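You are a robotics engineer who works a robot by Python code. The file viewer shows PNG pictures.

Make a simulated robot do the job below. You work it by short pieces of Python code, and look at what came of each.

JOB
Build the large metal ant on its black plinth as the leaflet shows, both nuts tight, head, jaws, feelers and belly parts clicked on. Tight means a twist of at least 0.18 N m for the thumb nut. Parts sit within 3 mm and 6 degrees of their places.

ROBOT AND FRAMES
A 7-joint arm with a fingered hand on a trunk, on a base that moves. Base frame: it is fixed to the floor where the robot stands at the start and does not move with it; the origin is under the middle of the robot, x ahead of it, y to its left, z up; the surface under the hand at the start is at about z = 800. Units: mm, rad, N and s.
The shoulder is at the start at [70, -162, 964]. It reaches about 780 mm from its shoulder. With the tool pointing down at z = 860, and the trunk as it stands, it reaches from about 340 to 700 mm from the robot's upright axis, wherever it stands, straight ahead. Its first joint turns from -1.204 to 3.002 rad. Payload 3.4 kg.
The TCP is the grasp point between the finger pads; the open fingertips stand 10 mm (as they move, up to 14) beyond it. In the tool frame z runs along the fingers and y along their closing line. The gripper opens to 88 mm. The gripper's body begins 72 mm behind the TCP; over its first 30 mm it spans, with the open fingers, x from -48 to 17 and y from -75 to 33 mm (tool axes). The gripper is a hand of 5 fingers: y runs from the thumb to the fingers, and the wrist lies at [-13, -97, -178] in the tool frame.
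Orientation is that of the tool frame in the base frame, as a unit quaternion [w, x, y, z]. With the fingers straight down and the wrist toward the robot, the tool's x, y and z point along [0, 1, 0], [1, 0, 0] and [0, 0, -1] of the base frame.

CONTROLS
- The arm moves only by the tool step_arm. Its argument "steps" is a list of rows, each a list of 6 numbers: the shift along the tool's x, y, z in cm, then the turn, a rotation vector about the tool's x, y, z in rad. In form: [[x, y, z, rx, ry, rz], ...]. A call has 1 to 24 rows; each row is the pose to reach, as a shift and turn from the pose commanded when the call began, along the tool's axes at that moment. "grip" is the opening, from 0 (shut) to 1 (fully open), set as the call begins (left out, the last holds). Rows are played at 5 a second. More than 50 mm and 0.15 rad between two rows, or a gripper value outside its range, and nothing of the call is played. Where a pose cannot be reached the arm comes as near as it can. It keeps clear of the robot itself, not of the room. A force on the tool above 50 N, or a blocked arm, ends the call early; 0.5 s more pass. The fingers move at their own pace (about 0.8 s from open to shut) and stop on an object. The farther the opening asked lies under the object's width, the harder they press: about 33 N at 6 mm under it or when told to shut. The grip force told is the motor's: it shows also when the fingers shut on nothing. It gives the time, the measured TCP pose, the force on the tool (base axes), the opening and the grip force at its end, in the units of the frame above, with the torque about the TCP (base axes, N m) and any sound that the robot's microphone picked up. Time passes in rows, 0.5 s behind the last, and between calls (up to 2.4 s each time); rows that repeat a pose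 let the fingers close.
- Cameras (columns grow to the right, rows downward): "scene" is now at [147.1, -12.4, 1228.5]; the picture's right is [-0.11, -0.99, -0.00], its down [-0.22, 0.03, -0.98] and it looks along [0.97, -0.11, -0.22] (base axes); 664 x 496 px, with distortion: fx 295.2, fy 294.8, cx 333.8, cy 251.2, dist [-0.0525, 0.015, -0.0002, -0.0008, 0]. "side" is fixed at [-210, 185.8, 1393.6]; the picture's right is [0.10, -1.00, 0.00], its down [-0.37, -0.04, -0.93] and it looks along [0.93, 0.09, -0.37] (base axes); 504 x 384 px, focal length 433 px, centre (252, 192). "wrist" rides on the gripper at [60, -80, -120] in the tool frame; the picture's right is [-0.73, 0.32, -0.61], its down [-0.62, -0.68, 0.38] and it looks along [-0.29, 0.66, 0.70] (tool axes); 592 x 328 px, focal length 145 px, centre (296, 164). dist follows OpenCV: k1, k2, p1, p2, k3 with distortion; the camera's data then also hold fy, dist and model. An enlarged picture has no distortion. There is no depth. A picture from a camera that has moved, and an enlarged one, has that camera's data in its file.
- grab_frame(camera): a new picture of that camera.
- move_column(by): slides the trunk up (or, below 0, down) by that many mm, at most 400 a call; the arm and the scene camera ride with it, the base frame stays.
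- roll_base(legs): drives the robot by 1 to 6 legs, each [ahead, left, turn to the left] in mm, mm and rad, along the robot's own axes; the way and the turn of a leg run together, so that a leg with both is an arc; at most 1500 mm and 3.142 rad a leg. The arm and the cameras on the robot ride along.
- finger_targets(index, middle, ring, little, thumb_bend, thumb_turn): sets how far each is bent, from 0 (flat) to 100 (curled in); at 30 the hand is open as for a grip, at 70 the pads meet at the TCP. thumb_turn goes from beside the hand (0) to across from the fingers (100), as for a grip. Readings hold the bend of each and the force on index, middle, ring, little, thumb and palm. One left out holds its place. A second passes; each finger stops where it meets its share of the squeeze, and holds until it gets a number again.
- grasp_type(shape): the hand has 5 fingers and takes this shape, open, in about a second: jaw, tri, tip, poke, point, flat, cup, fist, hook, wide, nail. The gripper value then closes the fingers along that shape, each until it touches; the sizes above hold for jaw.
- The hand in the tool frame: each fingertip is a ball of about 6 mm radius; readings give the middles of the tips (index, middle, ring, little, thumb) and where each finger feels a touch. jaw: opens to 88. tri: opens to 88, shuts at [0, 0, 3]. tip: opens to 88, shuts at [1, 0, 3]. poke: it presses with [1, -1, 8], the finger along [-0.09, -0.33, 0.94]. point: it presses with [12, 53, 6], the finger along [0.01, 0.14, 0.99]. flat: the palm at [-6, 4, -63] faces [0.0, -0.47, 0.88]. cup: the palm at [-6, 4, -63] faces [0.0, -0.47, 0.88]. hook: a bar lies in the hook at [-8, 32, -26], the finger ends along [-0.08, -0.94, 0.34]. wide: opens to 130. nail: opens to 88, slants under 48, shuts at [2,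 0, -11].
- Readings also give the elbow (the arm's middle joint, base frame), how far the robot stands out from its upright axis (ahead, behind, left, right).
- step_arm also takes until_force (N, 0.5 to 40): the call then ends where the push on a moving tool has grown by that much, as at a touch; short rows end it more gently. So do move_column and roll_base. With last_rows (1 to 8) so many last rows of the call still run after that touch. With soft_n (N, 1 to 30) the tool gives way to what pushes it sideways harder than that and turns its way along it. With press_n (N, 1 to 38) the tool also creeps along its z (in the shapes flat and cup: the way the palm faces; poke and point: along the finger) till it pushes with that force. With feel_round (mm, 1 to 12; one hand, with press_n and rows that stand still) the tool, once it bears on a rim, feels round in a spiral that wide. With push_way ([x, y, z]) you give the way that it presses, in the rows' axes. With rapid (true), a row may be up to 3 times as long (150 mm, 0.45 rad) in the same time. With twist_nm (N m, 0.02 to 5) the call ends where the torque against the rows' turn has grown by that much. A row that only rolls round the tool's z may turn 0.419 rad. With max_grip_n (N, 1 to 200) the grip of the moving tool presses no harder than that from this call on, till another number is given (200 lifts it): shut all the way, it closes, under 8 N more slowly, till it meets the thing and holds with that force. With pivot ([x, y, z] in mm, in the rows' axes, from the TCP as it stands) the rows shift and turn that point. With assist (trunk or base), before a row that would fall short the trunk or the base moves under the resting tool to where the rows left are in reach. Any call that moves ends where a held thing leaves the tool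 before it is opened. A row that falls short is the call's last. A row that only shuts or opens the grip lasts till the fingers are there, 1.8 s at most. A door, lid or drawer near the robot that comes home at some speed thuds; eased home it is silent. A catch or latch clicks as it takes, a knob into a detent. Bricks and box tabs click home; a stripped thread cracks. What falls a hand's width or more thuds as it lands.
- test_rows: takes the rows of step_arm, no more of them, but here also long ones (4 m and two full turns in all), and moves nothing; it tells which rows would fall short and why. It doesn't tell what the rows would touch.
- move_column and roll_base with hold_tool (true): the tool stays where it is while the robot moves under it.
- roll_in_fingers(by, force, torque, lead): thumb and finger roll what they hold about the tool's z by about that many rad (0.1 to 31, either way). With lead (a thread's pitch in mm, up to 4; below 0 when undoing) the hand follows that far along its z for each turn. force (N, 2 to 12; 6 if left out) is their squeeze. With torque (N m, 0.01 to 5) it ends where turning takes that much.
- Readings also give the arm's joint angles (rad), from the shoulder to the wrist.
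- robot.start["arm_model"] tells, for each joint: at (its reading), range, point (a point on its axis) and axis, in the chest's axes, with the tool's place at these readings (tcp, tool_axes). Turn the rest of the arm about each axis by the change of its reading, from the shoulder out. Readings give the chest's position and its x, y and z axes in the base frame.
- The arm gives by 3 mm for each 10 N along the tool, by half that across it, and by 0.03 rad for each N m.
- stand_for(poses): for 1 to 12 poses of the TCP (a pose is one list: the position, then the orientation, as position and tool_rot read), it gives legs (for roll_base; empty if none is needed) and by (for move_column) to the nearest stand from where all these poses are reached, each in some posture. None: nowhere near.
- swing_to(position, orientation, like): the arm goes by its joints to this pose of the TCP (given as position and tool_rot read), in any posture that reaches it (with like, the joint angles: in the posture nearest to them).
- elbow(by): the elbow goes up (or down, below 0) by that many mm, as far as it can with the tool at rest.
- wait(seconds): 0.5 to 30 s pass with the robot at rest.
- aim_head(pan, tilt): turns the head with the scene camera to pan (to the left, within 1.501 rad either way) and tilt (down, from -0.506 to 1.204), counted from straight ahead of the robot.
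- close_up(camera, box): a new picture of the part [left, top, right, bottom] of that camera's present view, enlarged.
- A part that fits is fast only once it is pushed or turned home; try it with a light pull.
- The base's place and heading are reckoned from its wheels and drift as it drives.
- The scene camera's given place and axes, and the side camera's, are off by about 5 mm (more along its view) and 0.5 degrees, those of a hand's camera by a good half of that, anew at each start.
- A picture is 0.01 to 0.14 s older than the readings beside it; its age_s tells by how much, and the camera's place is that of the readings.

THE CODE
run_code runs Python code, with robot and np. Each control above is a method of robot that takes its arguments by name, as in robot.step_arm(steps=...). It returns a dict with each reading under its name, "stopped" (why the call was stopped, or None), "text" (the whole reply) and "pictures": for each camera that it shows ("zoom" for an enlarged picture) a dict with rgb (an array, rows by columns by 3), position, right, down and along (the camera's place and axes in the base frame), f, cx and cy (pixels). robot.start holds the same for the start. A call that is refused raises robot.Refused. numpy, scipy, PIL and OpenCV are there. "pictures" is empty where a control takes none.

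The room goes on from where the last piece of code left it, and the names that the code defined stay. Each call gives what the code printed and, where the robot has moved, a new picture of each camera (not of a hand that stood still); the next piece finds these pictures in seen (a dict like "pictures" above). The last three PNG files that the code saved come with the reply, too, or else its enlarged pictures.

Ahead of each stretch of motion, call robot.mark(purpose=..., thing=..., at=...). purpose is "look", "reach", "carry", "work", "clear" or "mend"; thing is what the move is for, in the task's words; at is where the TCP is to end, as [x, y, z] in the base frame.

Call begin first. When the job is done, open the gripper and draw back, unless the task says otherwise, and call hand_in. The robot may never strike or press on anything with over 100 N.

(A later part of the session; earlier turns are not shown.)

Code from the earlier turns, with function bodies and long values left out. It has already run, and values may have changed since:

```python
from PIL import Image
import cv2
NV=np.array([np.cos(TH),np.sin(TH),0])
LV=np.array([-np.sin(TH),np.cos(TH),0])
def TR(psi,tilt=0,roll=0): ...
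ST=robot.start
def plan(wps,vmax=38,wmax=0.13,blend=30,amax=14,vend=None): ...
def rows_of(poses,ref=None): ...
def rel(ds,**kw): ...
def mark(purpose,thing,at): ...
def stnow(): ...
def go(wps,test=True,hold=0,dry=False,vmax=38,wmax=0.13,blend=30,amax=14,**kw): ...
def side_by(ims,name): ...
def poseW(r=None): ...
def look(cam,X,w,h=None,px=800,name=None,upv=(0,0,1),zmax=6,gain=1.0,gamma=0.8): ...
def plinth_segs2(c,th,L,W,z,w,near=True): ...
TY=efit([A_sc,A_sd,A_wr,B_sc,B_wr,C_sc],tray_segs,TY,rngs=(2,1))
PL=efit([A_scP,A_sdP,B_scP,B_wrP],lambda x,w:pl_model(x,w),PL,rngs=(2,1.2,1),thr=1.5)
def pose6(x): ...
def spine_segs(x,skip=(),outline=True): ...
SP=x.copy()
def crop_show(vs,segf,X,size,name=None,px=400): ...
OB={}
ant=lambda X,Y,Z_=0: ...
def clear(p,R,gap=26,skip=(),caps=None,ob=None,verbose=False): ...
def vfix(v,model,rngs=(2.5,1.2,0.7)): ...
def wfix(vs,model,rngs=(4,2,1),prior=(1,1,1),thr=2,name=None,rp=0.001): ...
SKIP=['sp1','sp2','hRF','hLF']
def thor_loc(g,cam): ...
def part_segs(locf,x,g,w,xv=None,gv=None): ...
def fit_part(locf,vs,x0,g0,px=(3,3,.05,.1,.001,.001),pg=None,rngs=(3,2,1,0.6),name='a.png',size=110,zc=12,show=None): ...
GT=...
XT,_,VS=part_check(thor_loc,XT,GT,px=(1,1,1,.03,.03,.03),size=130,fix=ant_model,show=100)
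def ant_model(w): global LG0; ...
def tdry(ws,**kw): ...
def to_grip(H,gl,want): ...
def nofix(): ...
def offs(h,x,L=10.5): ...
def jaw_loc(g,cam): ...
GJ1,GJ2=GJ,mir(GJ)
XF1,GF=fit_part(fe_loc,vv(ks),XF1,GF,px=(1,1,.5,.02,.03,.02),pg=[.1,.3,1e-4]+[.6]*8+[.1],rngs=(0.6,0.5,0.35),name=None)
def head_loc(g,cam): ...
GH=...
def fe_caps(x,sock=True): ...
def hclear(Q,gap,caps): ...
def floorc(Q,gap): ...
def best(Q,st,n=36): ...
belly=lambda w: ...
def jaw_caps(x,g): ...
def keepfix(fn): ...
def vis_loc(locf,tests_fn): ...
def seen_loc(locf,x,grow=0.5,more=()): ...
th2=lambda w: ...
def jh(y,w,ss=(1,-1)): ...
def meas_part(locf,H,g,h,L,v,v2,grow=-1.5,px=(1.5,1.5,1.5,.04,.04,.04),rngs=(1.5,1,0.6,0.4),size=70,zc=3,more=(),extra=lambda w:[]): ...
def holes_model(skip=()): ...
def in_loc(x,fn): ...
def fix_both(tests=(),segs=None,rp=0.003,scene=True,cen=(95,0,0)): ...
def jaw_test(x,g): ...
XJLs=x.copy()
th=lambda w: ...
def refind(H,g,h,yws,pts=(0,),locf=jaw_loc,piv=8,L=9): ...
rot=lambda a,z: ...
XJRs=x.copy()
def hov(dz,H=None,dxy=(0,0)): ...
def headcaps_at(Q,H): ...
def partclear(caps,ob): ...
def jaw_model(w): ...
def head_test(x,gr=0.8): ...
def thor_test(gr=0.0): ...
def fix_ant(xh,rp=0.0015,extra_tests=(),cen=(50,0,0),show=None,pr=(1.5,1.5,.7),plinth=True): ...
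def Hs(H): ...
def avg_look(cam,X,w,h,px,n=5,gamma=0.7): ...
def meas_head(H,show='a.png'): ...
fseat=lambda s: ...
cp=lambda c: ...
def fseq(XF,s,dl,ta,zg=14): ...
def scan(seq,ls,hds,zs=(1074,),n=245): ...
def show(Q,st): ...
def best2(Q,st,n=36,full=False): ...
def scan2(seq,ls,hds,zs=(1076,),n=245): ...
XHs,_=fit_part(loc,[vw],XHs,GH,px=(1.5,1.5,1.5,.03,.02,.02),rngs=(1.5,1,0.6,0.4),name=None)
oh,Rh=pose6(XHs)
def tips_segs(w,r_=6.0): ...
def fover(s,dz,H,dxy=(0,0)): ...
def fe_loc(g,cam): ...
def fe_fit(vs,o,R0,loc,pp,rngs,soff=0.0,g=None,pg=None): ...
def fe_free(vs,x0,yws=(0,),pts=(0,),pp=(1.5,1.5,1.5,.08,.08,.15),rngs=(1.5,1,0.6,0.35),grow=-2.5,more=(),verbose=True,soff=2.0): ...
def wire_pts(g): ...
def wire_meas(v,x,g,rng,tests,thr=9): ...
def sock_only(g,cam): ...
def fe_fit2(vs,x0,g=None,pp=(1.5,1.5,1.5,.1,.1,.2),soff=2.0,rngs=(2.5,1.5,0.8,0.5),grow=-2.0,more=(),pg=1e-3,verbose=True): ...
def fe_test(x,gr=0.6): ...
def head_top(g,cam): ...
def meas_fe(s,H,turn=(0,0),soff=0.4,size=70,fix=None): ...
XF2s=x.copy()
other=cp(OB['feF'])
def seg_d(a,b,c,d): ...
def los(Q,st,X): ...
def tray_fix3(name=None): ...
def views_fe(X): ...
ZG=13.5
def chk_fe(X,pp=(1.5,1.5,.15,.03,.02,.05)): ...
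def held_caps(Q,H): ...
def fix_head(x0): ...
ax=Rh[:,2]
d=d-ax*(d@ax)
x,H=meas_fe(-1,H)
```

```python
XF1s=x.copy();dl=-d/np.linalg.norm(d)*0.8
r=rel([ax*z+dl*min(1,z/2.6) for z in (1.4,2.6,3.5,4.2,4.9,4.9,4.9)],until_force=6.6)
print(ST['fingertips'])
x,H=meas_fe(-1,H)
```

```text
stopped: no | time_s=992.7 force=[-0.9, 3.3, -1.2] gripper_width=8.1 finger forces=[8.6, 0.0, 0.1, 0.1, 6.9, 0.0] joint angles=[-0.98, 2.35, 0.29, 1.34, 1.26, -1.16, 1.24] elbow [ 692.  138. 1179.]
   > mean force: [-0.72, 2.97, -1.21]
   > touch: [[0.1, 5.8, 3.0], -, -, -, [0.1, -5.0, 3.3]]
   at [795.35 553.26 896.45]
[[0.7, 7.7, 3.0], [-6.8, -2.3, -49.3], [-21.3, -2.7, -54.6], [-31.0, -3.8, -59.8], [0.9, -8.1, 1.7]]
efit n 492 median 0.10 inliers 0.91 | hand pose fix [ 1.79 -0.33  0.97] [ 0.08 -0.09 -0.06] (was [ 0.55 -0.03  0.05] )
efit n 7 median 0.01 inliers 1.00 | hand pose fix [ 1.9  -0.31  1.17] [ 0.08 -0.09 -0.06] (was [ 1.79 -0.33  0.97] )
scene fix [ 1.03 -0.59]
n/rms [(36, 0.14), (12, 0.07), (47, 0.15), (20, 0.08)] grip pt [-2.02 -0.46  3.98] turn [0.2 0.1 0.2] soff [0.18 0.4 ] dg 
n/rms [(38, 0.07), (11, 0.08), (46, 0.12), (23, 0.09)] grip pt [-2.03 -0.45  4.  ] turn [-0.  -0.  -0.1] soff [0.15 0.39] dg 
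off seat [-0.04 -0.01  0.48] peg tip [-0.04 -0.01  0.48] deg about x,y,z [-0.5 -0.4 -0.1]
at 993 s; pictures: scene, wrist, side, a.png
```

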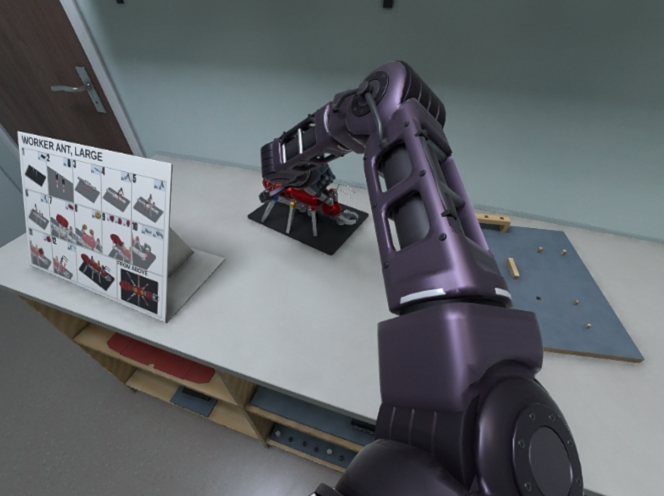

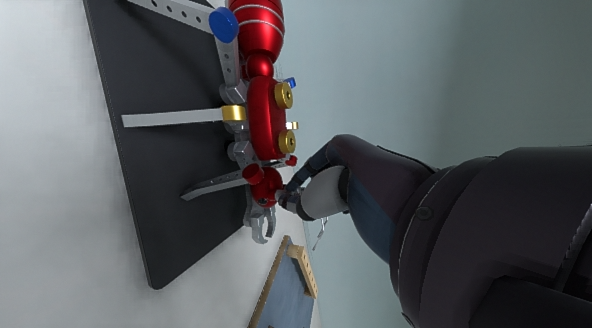

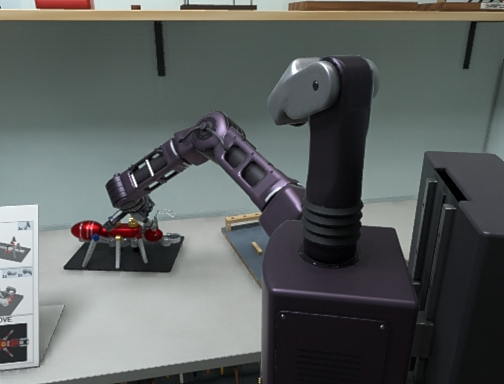

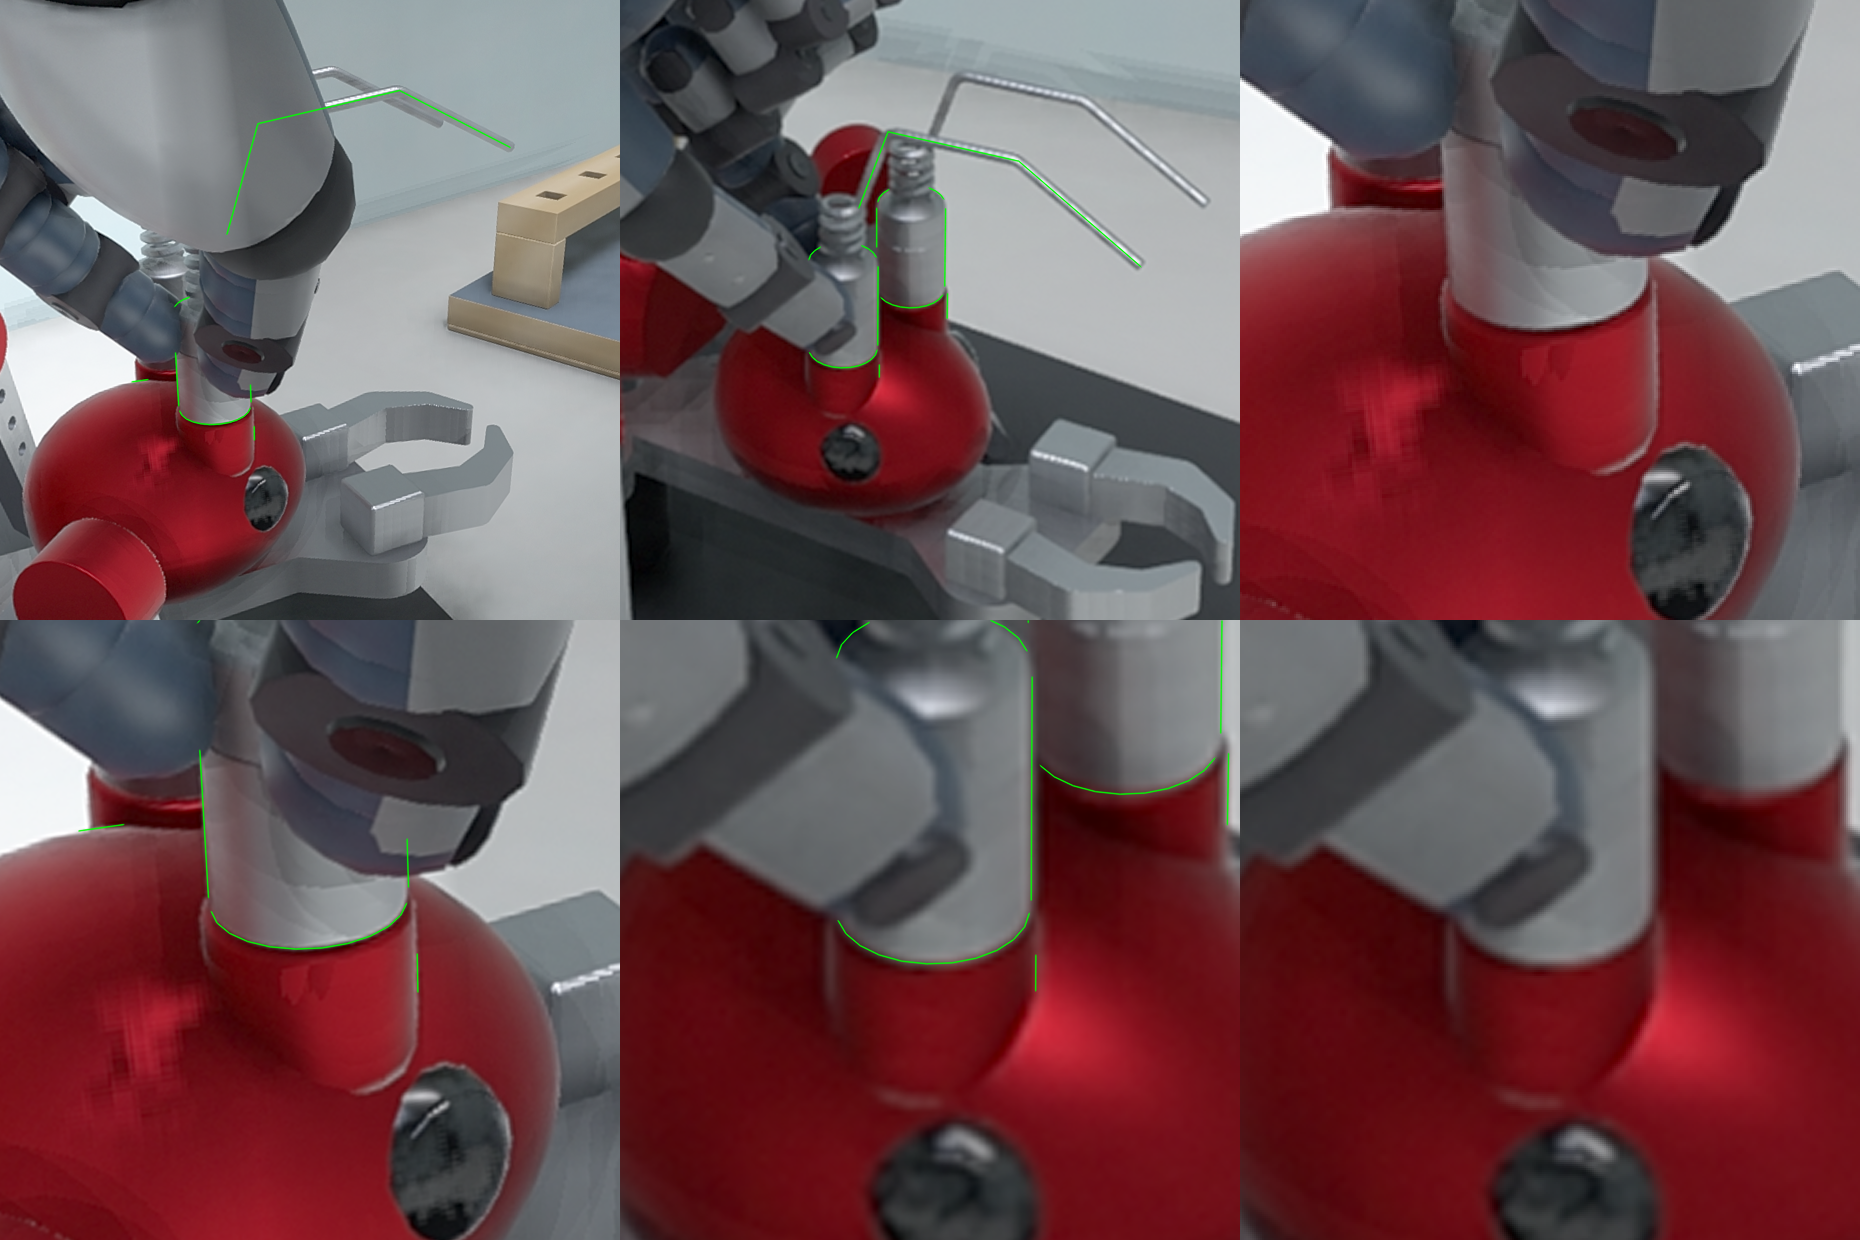

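```python
r=rel([ax*z+dl*1.2*min(1,z/1.0) for z in (0.7,1.3,1.3,1.3)],until_force=2.6)
print(ST['fingertips'])
x,H=meas_fe(-1,H)
```

```text
stopped: stopped in row 4: the force on the tool  | time_s=994.1 force=[-0.5, 1.5, -1.1] gripper_width=7.7 finger forces=[6.8, 0.0, 0.1, 0.1, 6.1, 0.0] joint angles=[-0.98, 2.35, 0.29, 1.33, 1.26, -1.16, 1.24] elbow [ 691.  139. 1180.]
   > mean force: [-1.02, 1.54, -4.35]
   > touch: [[-1.1, 4.2, 3.8], -, -, -, [-1.6, -5.2, 4.1]]
   at [796.4  553.52 897.67]
[[0.7, 7.7, 3.0], [-6.8, -2.3, -49.3], [-21.3, -2.7, -54.6], [-31.0, -3.8, -59.8], [0.9, -8.1, 1.7]]
efit n 492 median 0.09 inliers 0.90 | hand pose fix [ 1.77 -0.3   0.97] [ 0.09 -0.08 -0.16] (was [0.34 0.86 0.29] )
efit n 3 median 0.01 inliers 1.00 | hand pose fix [ 1.79 -0.26  0.97] [ 0.09 -0.08 -0.16] (was [ 1.77 -0.3   0.97] )
scene fix [ 0.88 -0.59]
n/rms [(40, 0.16), (12, 0.05), (47, 0.13), (20, 0.07)] grip pt [-2.55 -0.39  4.57] turn [-0.1 -0.1 -0.1] soff [0.18 0.18] dg 
n/rms [(40, 0.08), (11, 0.06), (46, 0.09), (21, 0.09)] grip pt [-2.56 -0.38  4.6 ] turn [ 0.1 -0.   0. ] soff [0.15 0.17] dg 
off seat [0.01 0.09 0.2 ] peg tip [0.01 0.09 0.2 ] deg about x,y,z [-0.4 -0.4 -0.2]
at 994 s; pictures: scene, wrist, side, a.png
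```

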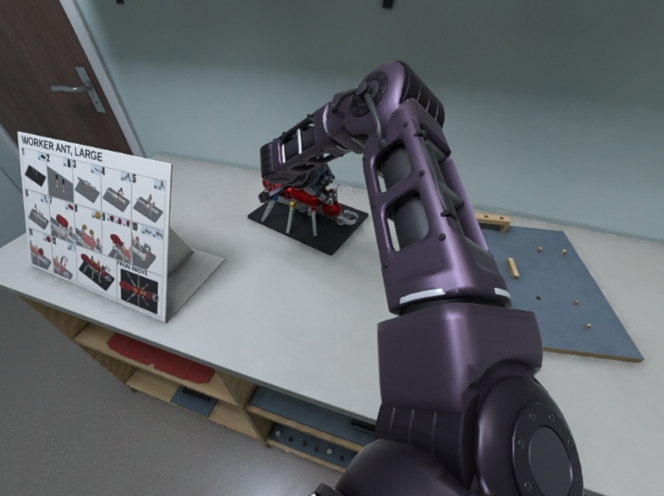

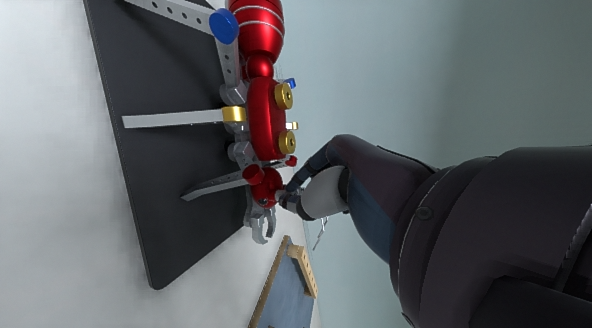

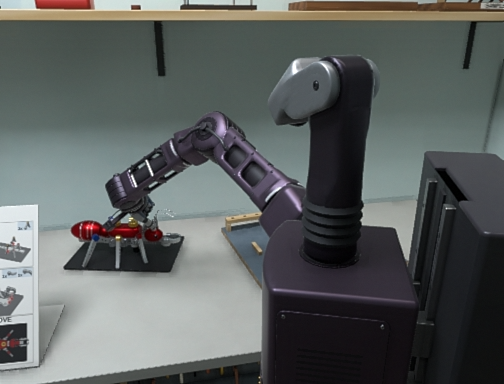

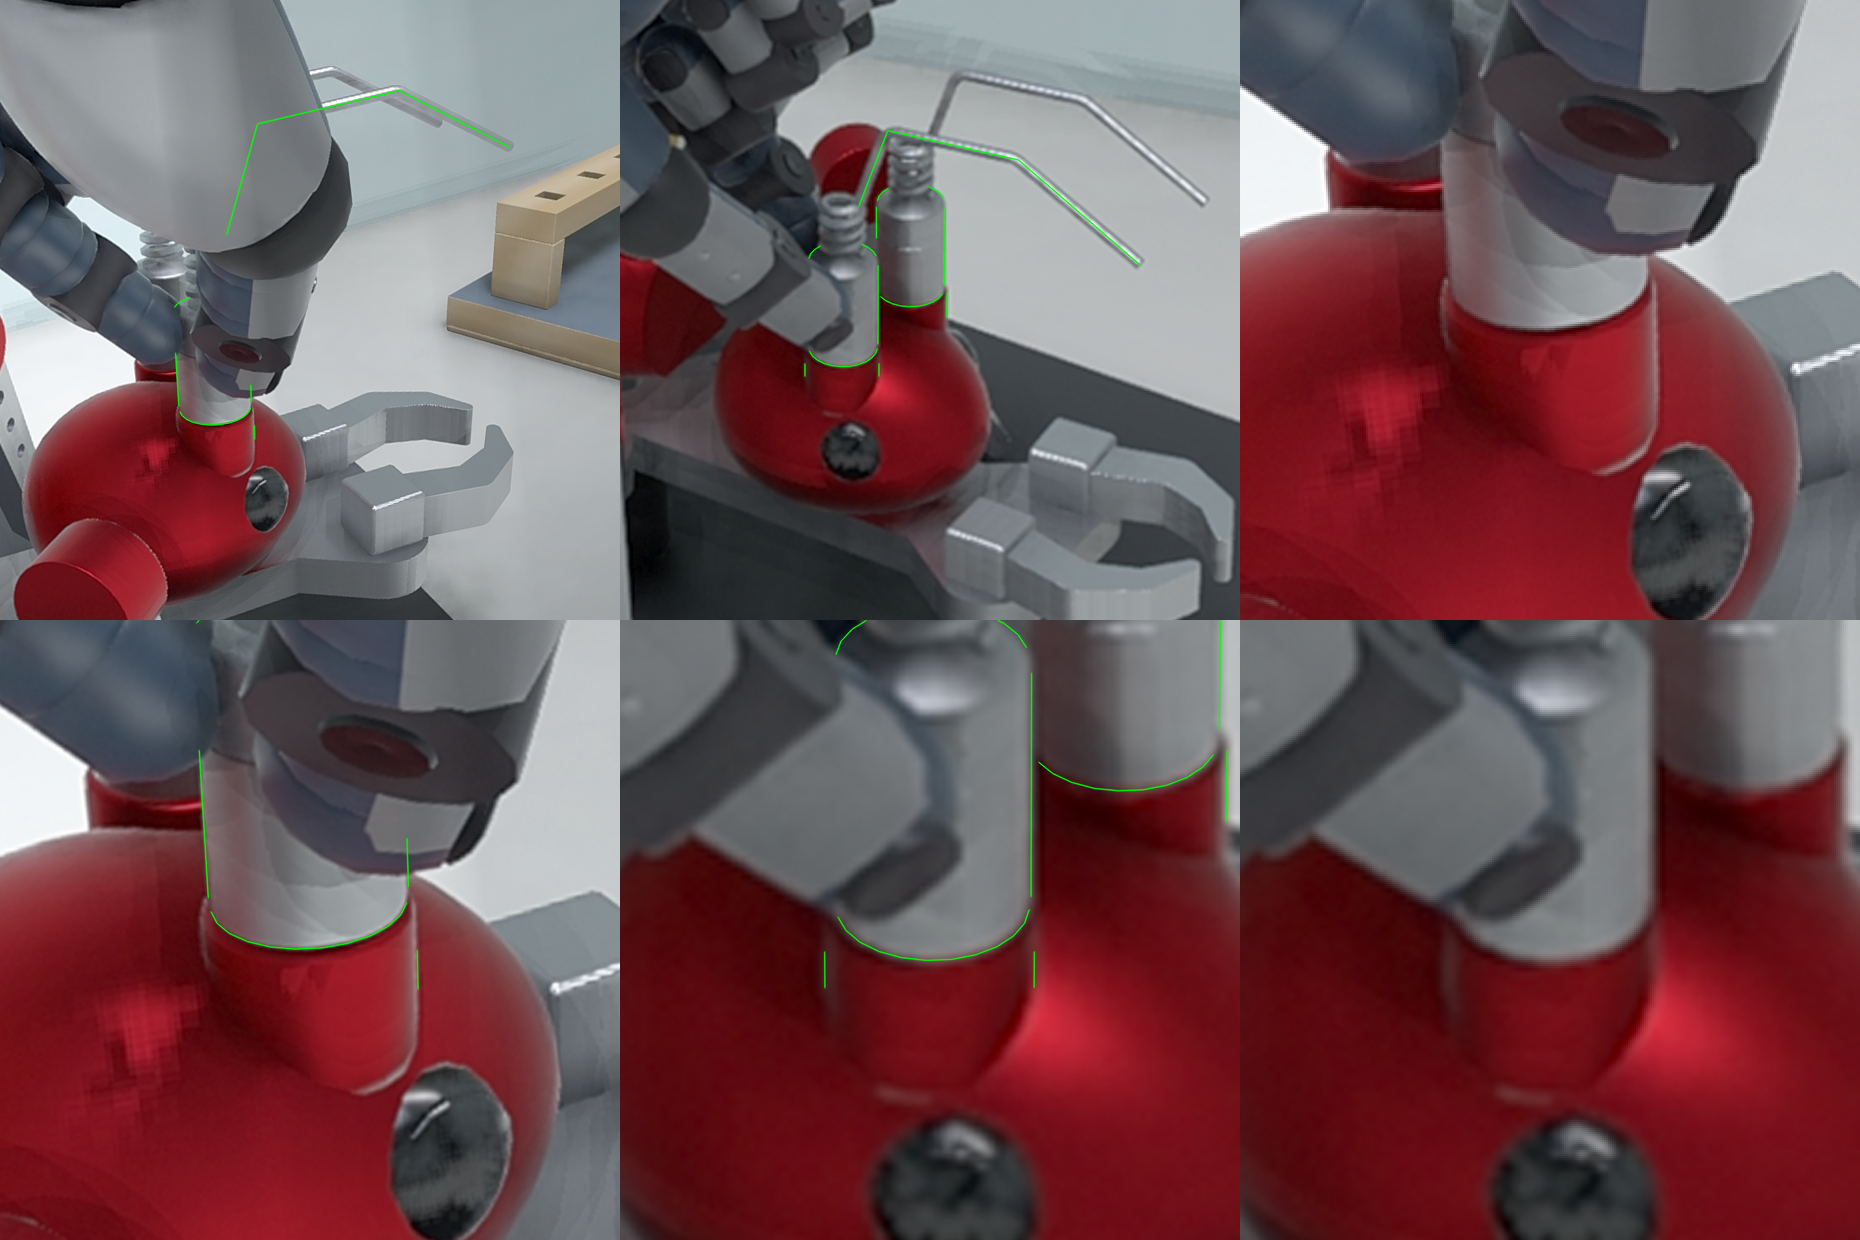

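```python
OB['feN']=fe_caps(XF1s);DONEF=[XF2s,XF1s]
p,R=poseW();p1=p-R[:,1]*1.0
Qo=(p1-R[:,2]*44+[0,0,4],R)
both=cp(OB['feN']+OB['feF'])
print([(t,round(hclear((p1+(Qo[0]-p1)*t,R),26,other),1),round(hclear((p1+(Qo[0]-p1)*t,R),26,cp(OB['feN'])),1),clear(p1+(Qo[0]-p1)*t,R,gap=26,skip=('feN','feF'))) for t in (0,.1,.2,.3,.5,.7,1)])
Qa=(Qo[0]+[-22,4,36],R);Qe=(NV*760+LV*235+[0,0,1015],TR(0.55,-0.15))
print(tdry([Qo,Qa,Qe],blend=24),best2(Qe,stnow(),full=True),clear(*Qa,gap=100,verbose=True))
mark('clear','feelers',Qe[0])
r=rel([-R[:,1]*0.5+[0,0,-0.6],-R[:,1]*1.0+[0,0,-0.8]],grip=14.5/88,max_grip_n=200)
print(ST['fingertips'])
```

```text
[(0, 4.2, 0.3, [(7.2, 'head')]), (0.1, 6.8, 1.2, [(11.4, 'head')]), (0.2, 10.1, 3.2, [(15.7, 'head')]), (0.3, 13.4, 5.3, [(19.3, 'nutF')]), (0.5, 19.2, 9.8, [(24.8, 'nutF')]), (0.7, 26.4, 16.8, [(29.8, 'nutF')]), (1, 38.8, 28.6, [(37.7, 'nutF')])]
(9, 'every row is in reach') (0.16, [-0.03, 2.4, -0.13, 2.14, 1.53, -1.12, 1.59], [632.0, -12.0, 1304.0], 327) [(69.5, 'nutF'), (70.9, 'feN'), (73.9, 'feF')]
stopped: no | time_s=995.4 force=[-0.1, 1.0, 0.1] gripper_width=14.5 finger forces=[0.3, 0.0, 0.0, 0.0, 0.0, 0.1] joint angles=[-0.98, 2.35, 0.29, 1.34, 1.26, -1.16, 1.24] elbow [ 694.  141. 1180.]
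   > touch: [[-1.1, 8.1, 3.8], -, -, -, -]
   at [795.23 552.26 897.97]
[[1.2, 11.9, 1.4], [-6.8, -2.3, -49.3], [-21.3, -2.7, -54.6], [-31.0, -3.8, -59.8], [1.3, -10.4, 2.3]]
at 995 s; pictures: scene, wrist, side
```

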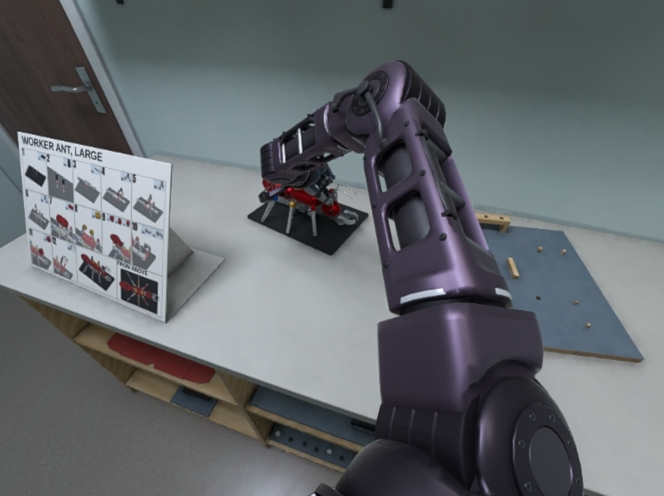

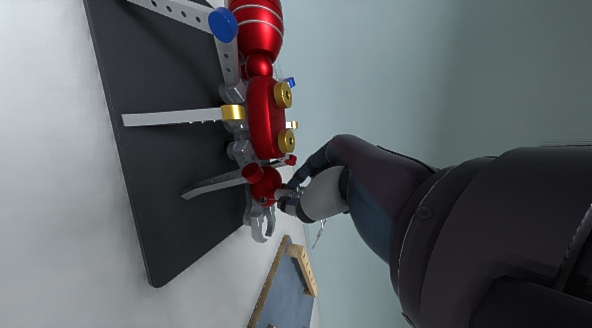

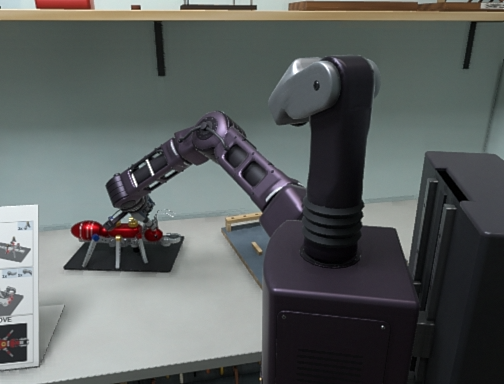

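```python
p,R=poseW();Qo=(p-R[:,2]*48+[0,0,5],R)
Qe=(NV*800+LV*150+[0,0,1000],TR(0.75,-0.1))
print(best2(Qe,stnow(),full=True))
ps=plan([Qo,(Qo[0]+[-30,-6,34],R),Qe],blend=22,amax=11,vmax=34)
cl=[clear(*Q,gap=26 if i<4 else 100)[0] for i,Q in enumerate(ps)];print([(np.round(Q[0]).tolist(),c) for Q,c in zip(ps,cl)])
t=robot.test_rows(steps=rows_of(ps))['text'].split('\n')[0];print(t)
assert 'every row' in t and min(c[0] for c in cl[3:])>25
mark('clear','feelers',Qe[0])
r=go([Qo],blend=1,amax=11,vmax=22)
assert not r['stopped']
r=go([(Qo[0]+[-30,-6,34],R),Qe],blend=26,amax=12,vmax=34,grip=1.0)
v2=avg_look('scene',ant(0,0,15),380,260,1800,n=3);Image.fromarray(v2['rgb']).save('a.png')
v3=avg_look('side',ant(0,0,15),380,220,1800,n=3);Image.fromarray(v3['rgb']).save('b.png')
```

```text
(0.29, [0.52, 2.28, -0.66, 2.19, 1.4, -0.96, 1.16], [626.0, -126.0, 1251.0], 315)
[([792.0, 555.0, 905.0], (2.1, 'feN')), ([786.0, 562.0, 920.0], (10.8, 'feN')), ([774.0, 570.0, 944.0], (32.7, 'feN')), ([755.0, 567.0, 967.0], (51.7, 'feN')), ([744.0, 543.0, 979.0], (54.2, 'feN')), ([740.0, 513.0, 983.0], (49.6, 'feN')), ([736.0, 482.0, 987.0], (51.9, 'feN')), ([732.0, 452.0, 991.0], (63.7, 'feN')), ([728.0, 422.0, 994.0], (80.7, 'feN')), ([725.0, 397.0, 997.0], (96.8, 'feN')), ([723.0, 381.0, 999.0], (108.4, 'feN')), ([722.0, 375.0, 1000.0], (113.0, 'feN'))]
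every row is in reach
stopped: no | time_s=996.6 force=[-0.5, -0.5, -0.2] gripper_width=14.7 finger forces=[0.0, 0.0, 0.0, 0.1, 0.0, 0.0] joint angles=[-0.93, 2.41, 0.33, 1.29, 1.34, -1.23, 1.15] elbow [ 680.  152. 1196.]
   at [777.4  571.85 941.37] off [ 0.55 -0.37 -1.19] deg [ 0.09  0.1  -0.08]
stopped: no | time_s=999.5 force=[0.7, -0.1, 0.5] gripper_width=82.4 finger forces=[0.1, 0.0, 0.1, 0.1, 0.0, 0.1] joint angles=[0.54, 2.25, -0.63, 2.19, 1.4, -1.01, 1.16] elbow [ 631. -129. 1246.]
   at [ 721.97  375.78 1000.7 ] off [-0.23  0.39  0.7 ] deg [0.11 0.1  0.01]
at 1000 s; pictures: scene, wrist, side, a.png, b.png
```

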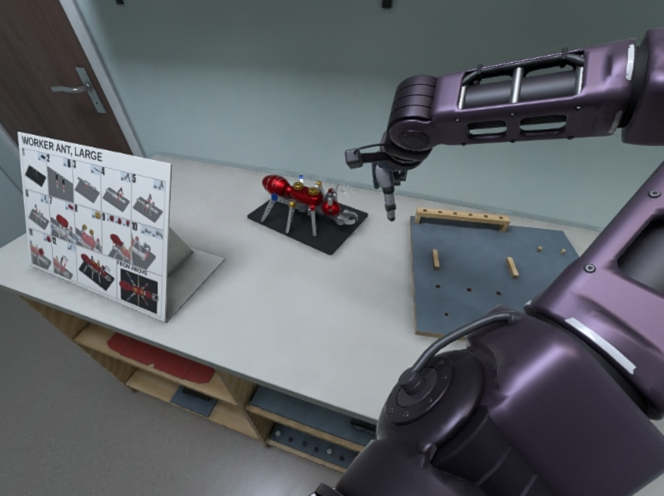

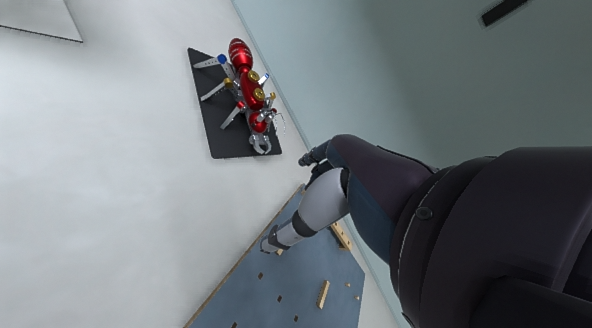

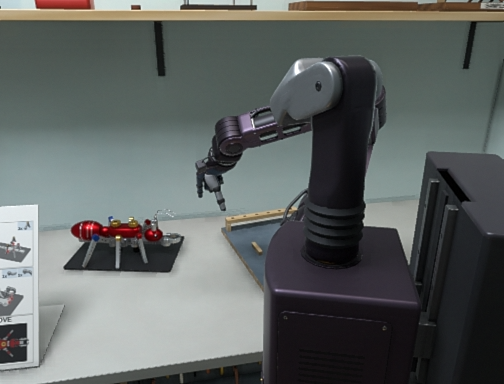

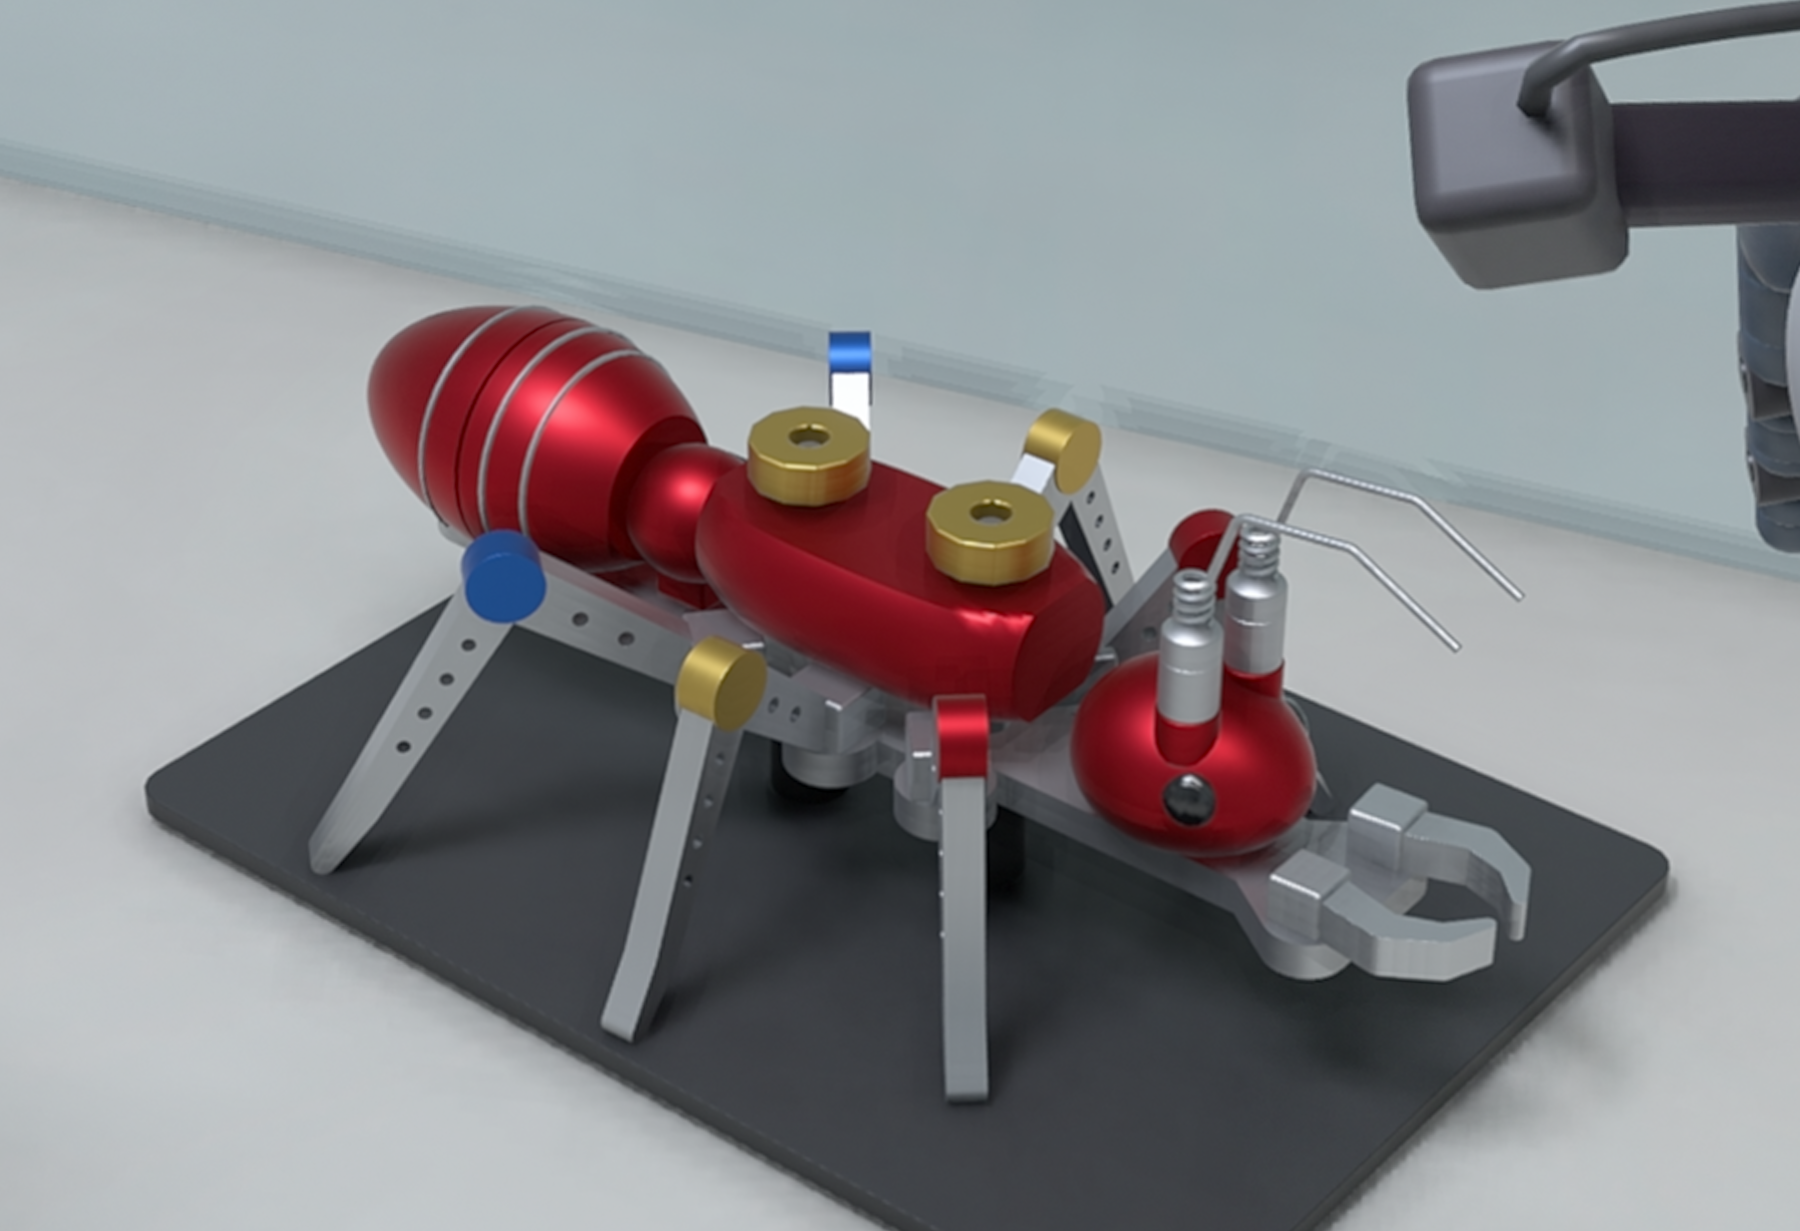

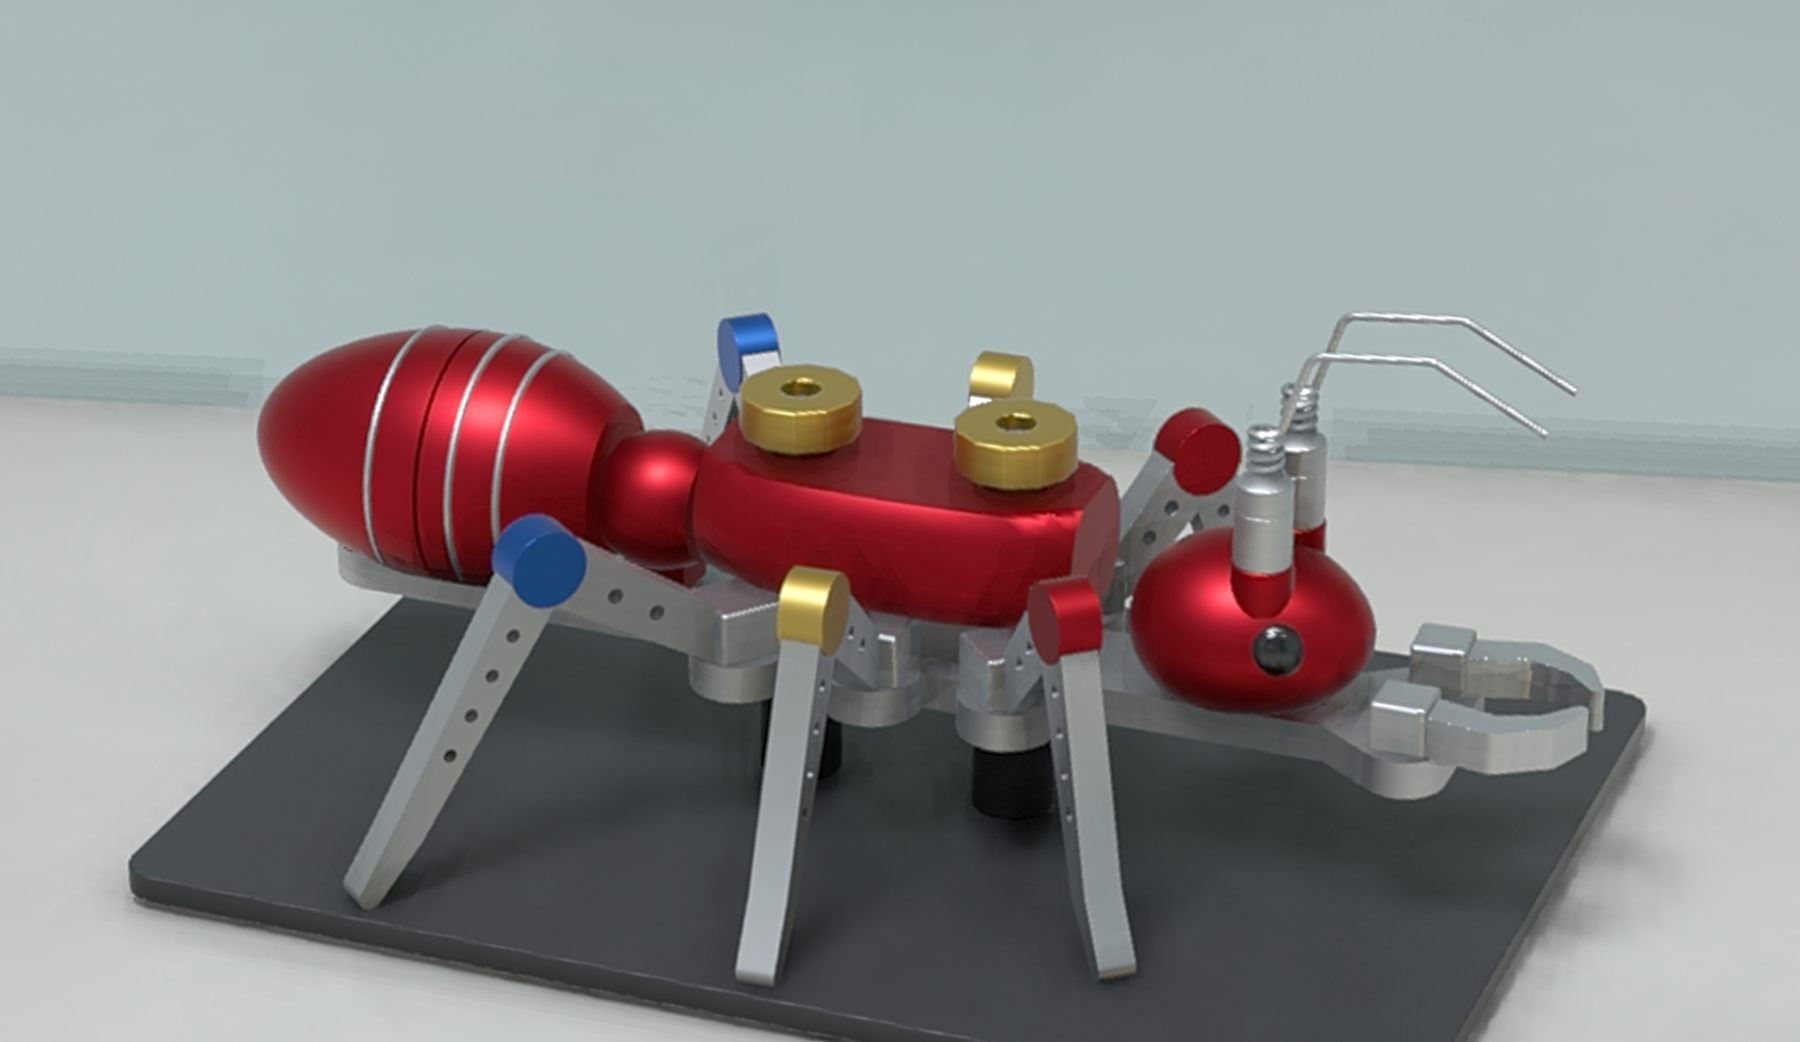

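```python
nofix()
vw=look('wrist',ant(40,0,15),300,300,px=1500,gamma=0.7)
base=lambda w:spine_segs(SP,skip=SKIP)+part_segs(thor_loc,XT,GT,w)+plinth_segs2(PL[:2],PL[2],PL[3],PL[4],PL[5],w,False)+part_segs(head_loc,XHs,GH,w)
wfix([vw],base,rngs=(5,3,2,1.2,0.8,0.5),prior=(2,2,1),rp=0.003)
u=avg_look('scene',ant(70,0,20),240,200,1600,n=3);print(vfix(u,lambda w:ant_model(w)+jaw_model(w)+part_segs(head_loc,XHs,GH,w),rngs=(3,2,1.2,0.7)))
def wires(w):
    out=[]
    for s in (1,-1):
        o,R_=pose6(fseat(s));W=wire_pts(GF)@R_.T+o;out+=[(W[i],W[i+1],0) for i in range(3)]+part_segs(sock_only,fseat(s),GF,w)
    return out
for h,X,G in (('hJL',XJLs,GJ1),('hJR',XJRs,GJ2)):
    y,_=fit_part(jaw_loc,[vw],X,G,px=(.7,.7,.2,.08,.01,.01),rngs=(1.2,0.7,0.4),name=None);offs(h,y,0)
allm=lambda w:jaw_model(w)+part_segs(head_loc,XHs,GH,w)+wires(w)
crop_show([vw,u],allm,ant(100,0,35),150,'a.png',px=940)
a=look('wrist',ant(0,0,10),380,380,px=950,gamma=0.7)['rgb'];b=robot.close_up(camera='scene',box=[70,240,165,315])['pictures']['zoom']['rgb']
side_by([a,cv2.resize(b,None,fx=1.4,fy=1.4,interpolation=cv2.INTER_CUBIC)],'b.png')
look('scene',[TY[0],TY[1],815],600,480,px=1100,name='c.png');
```

```text
efit n 400 median 0.15 inliers 0.86 | hand pose fix [0.88 3.36 0.72] [-0.38  0.17 -0.36] (was [-0.09  0.29  0.  ] )
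[ 0.33 -0.1 ]
efit n 69 median 0.05 inliers 0.99 | pose [825.51 519.43 847.06] [-83.79  -0.42   0.72] shape 
off seat [-1.16  0.65 -0.06] peg tip [-1.16  0.65 -0.06] deg about x,y,z [ 0.7 -0.4  3.4]
efit n 73 median 0.08 inliers 0.96 | pose [797.66 518.2  846.87] [-87.85  -1.18  -0.2 ] shape 
off seat [-1.31  0.77 -0.26] peg tip [-1.31  0.77 -0.26] deg about x,y,z [-0.2 -1.2 -0.7]
at 1000 s; pictures: a.png, b.png, c.png
```

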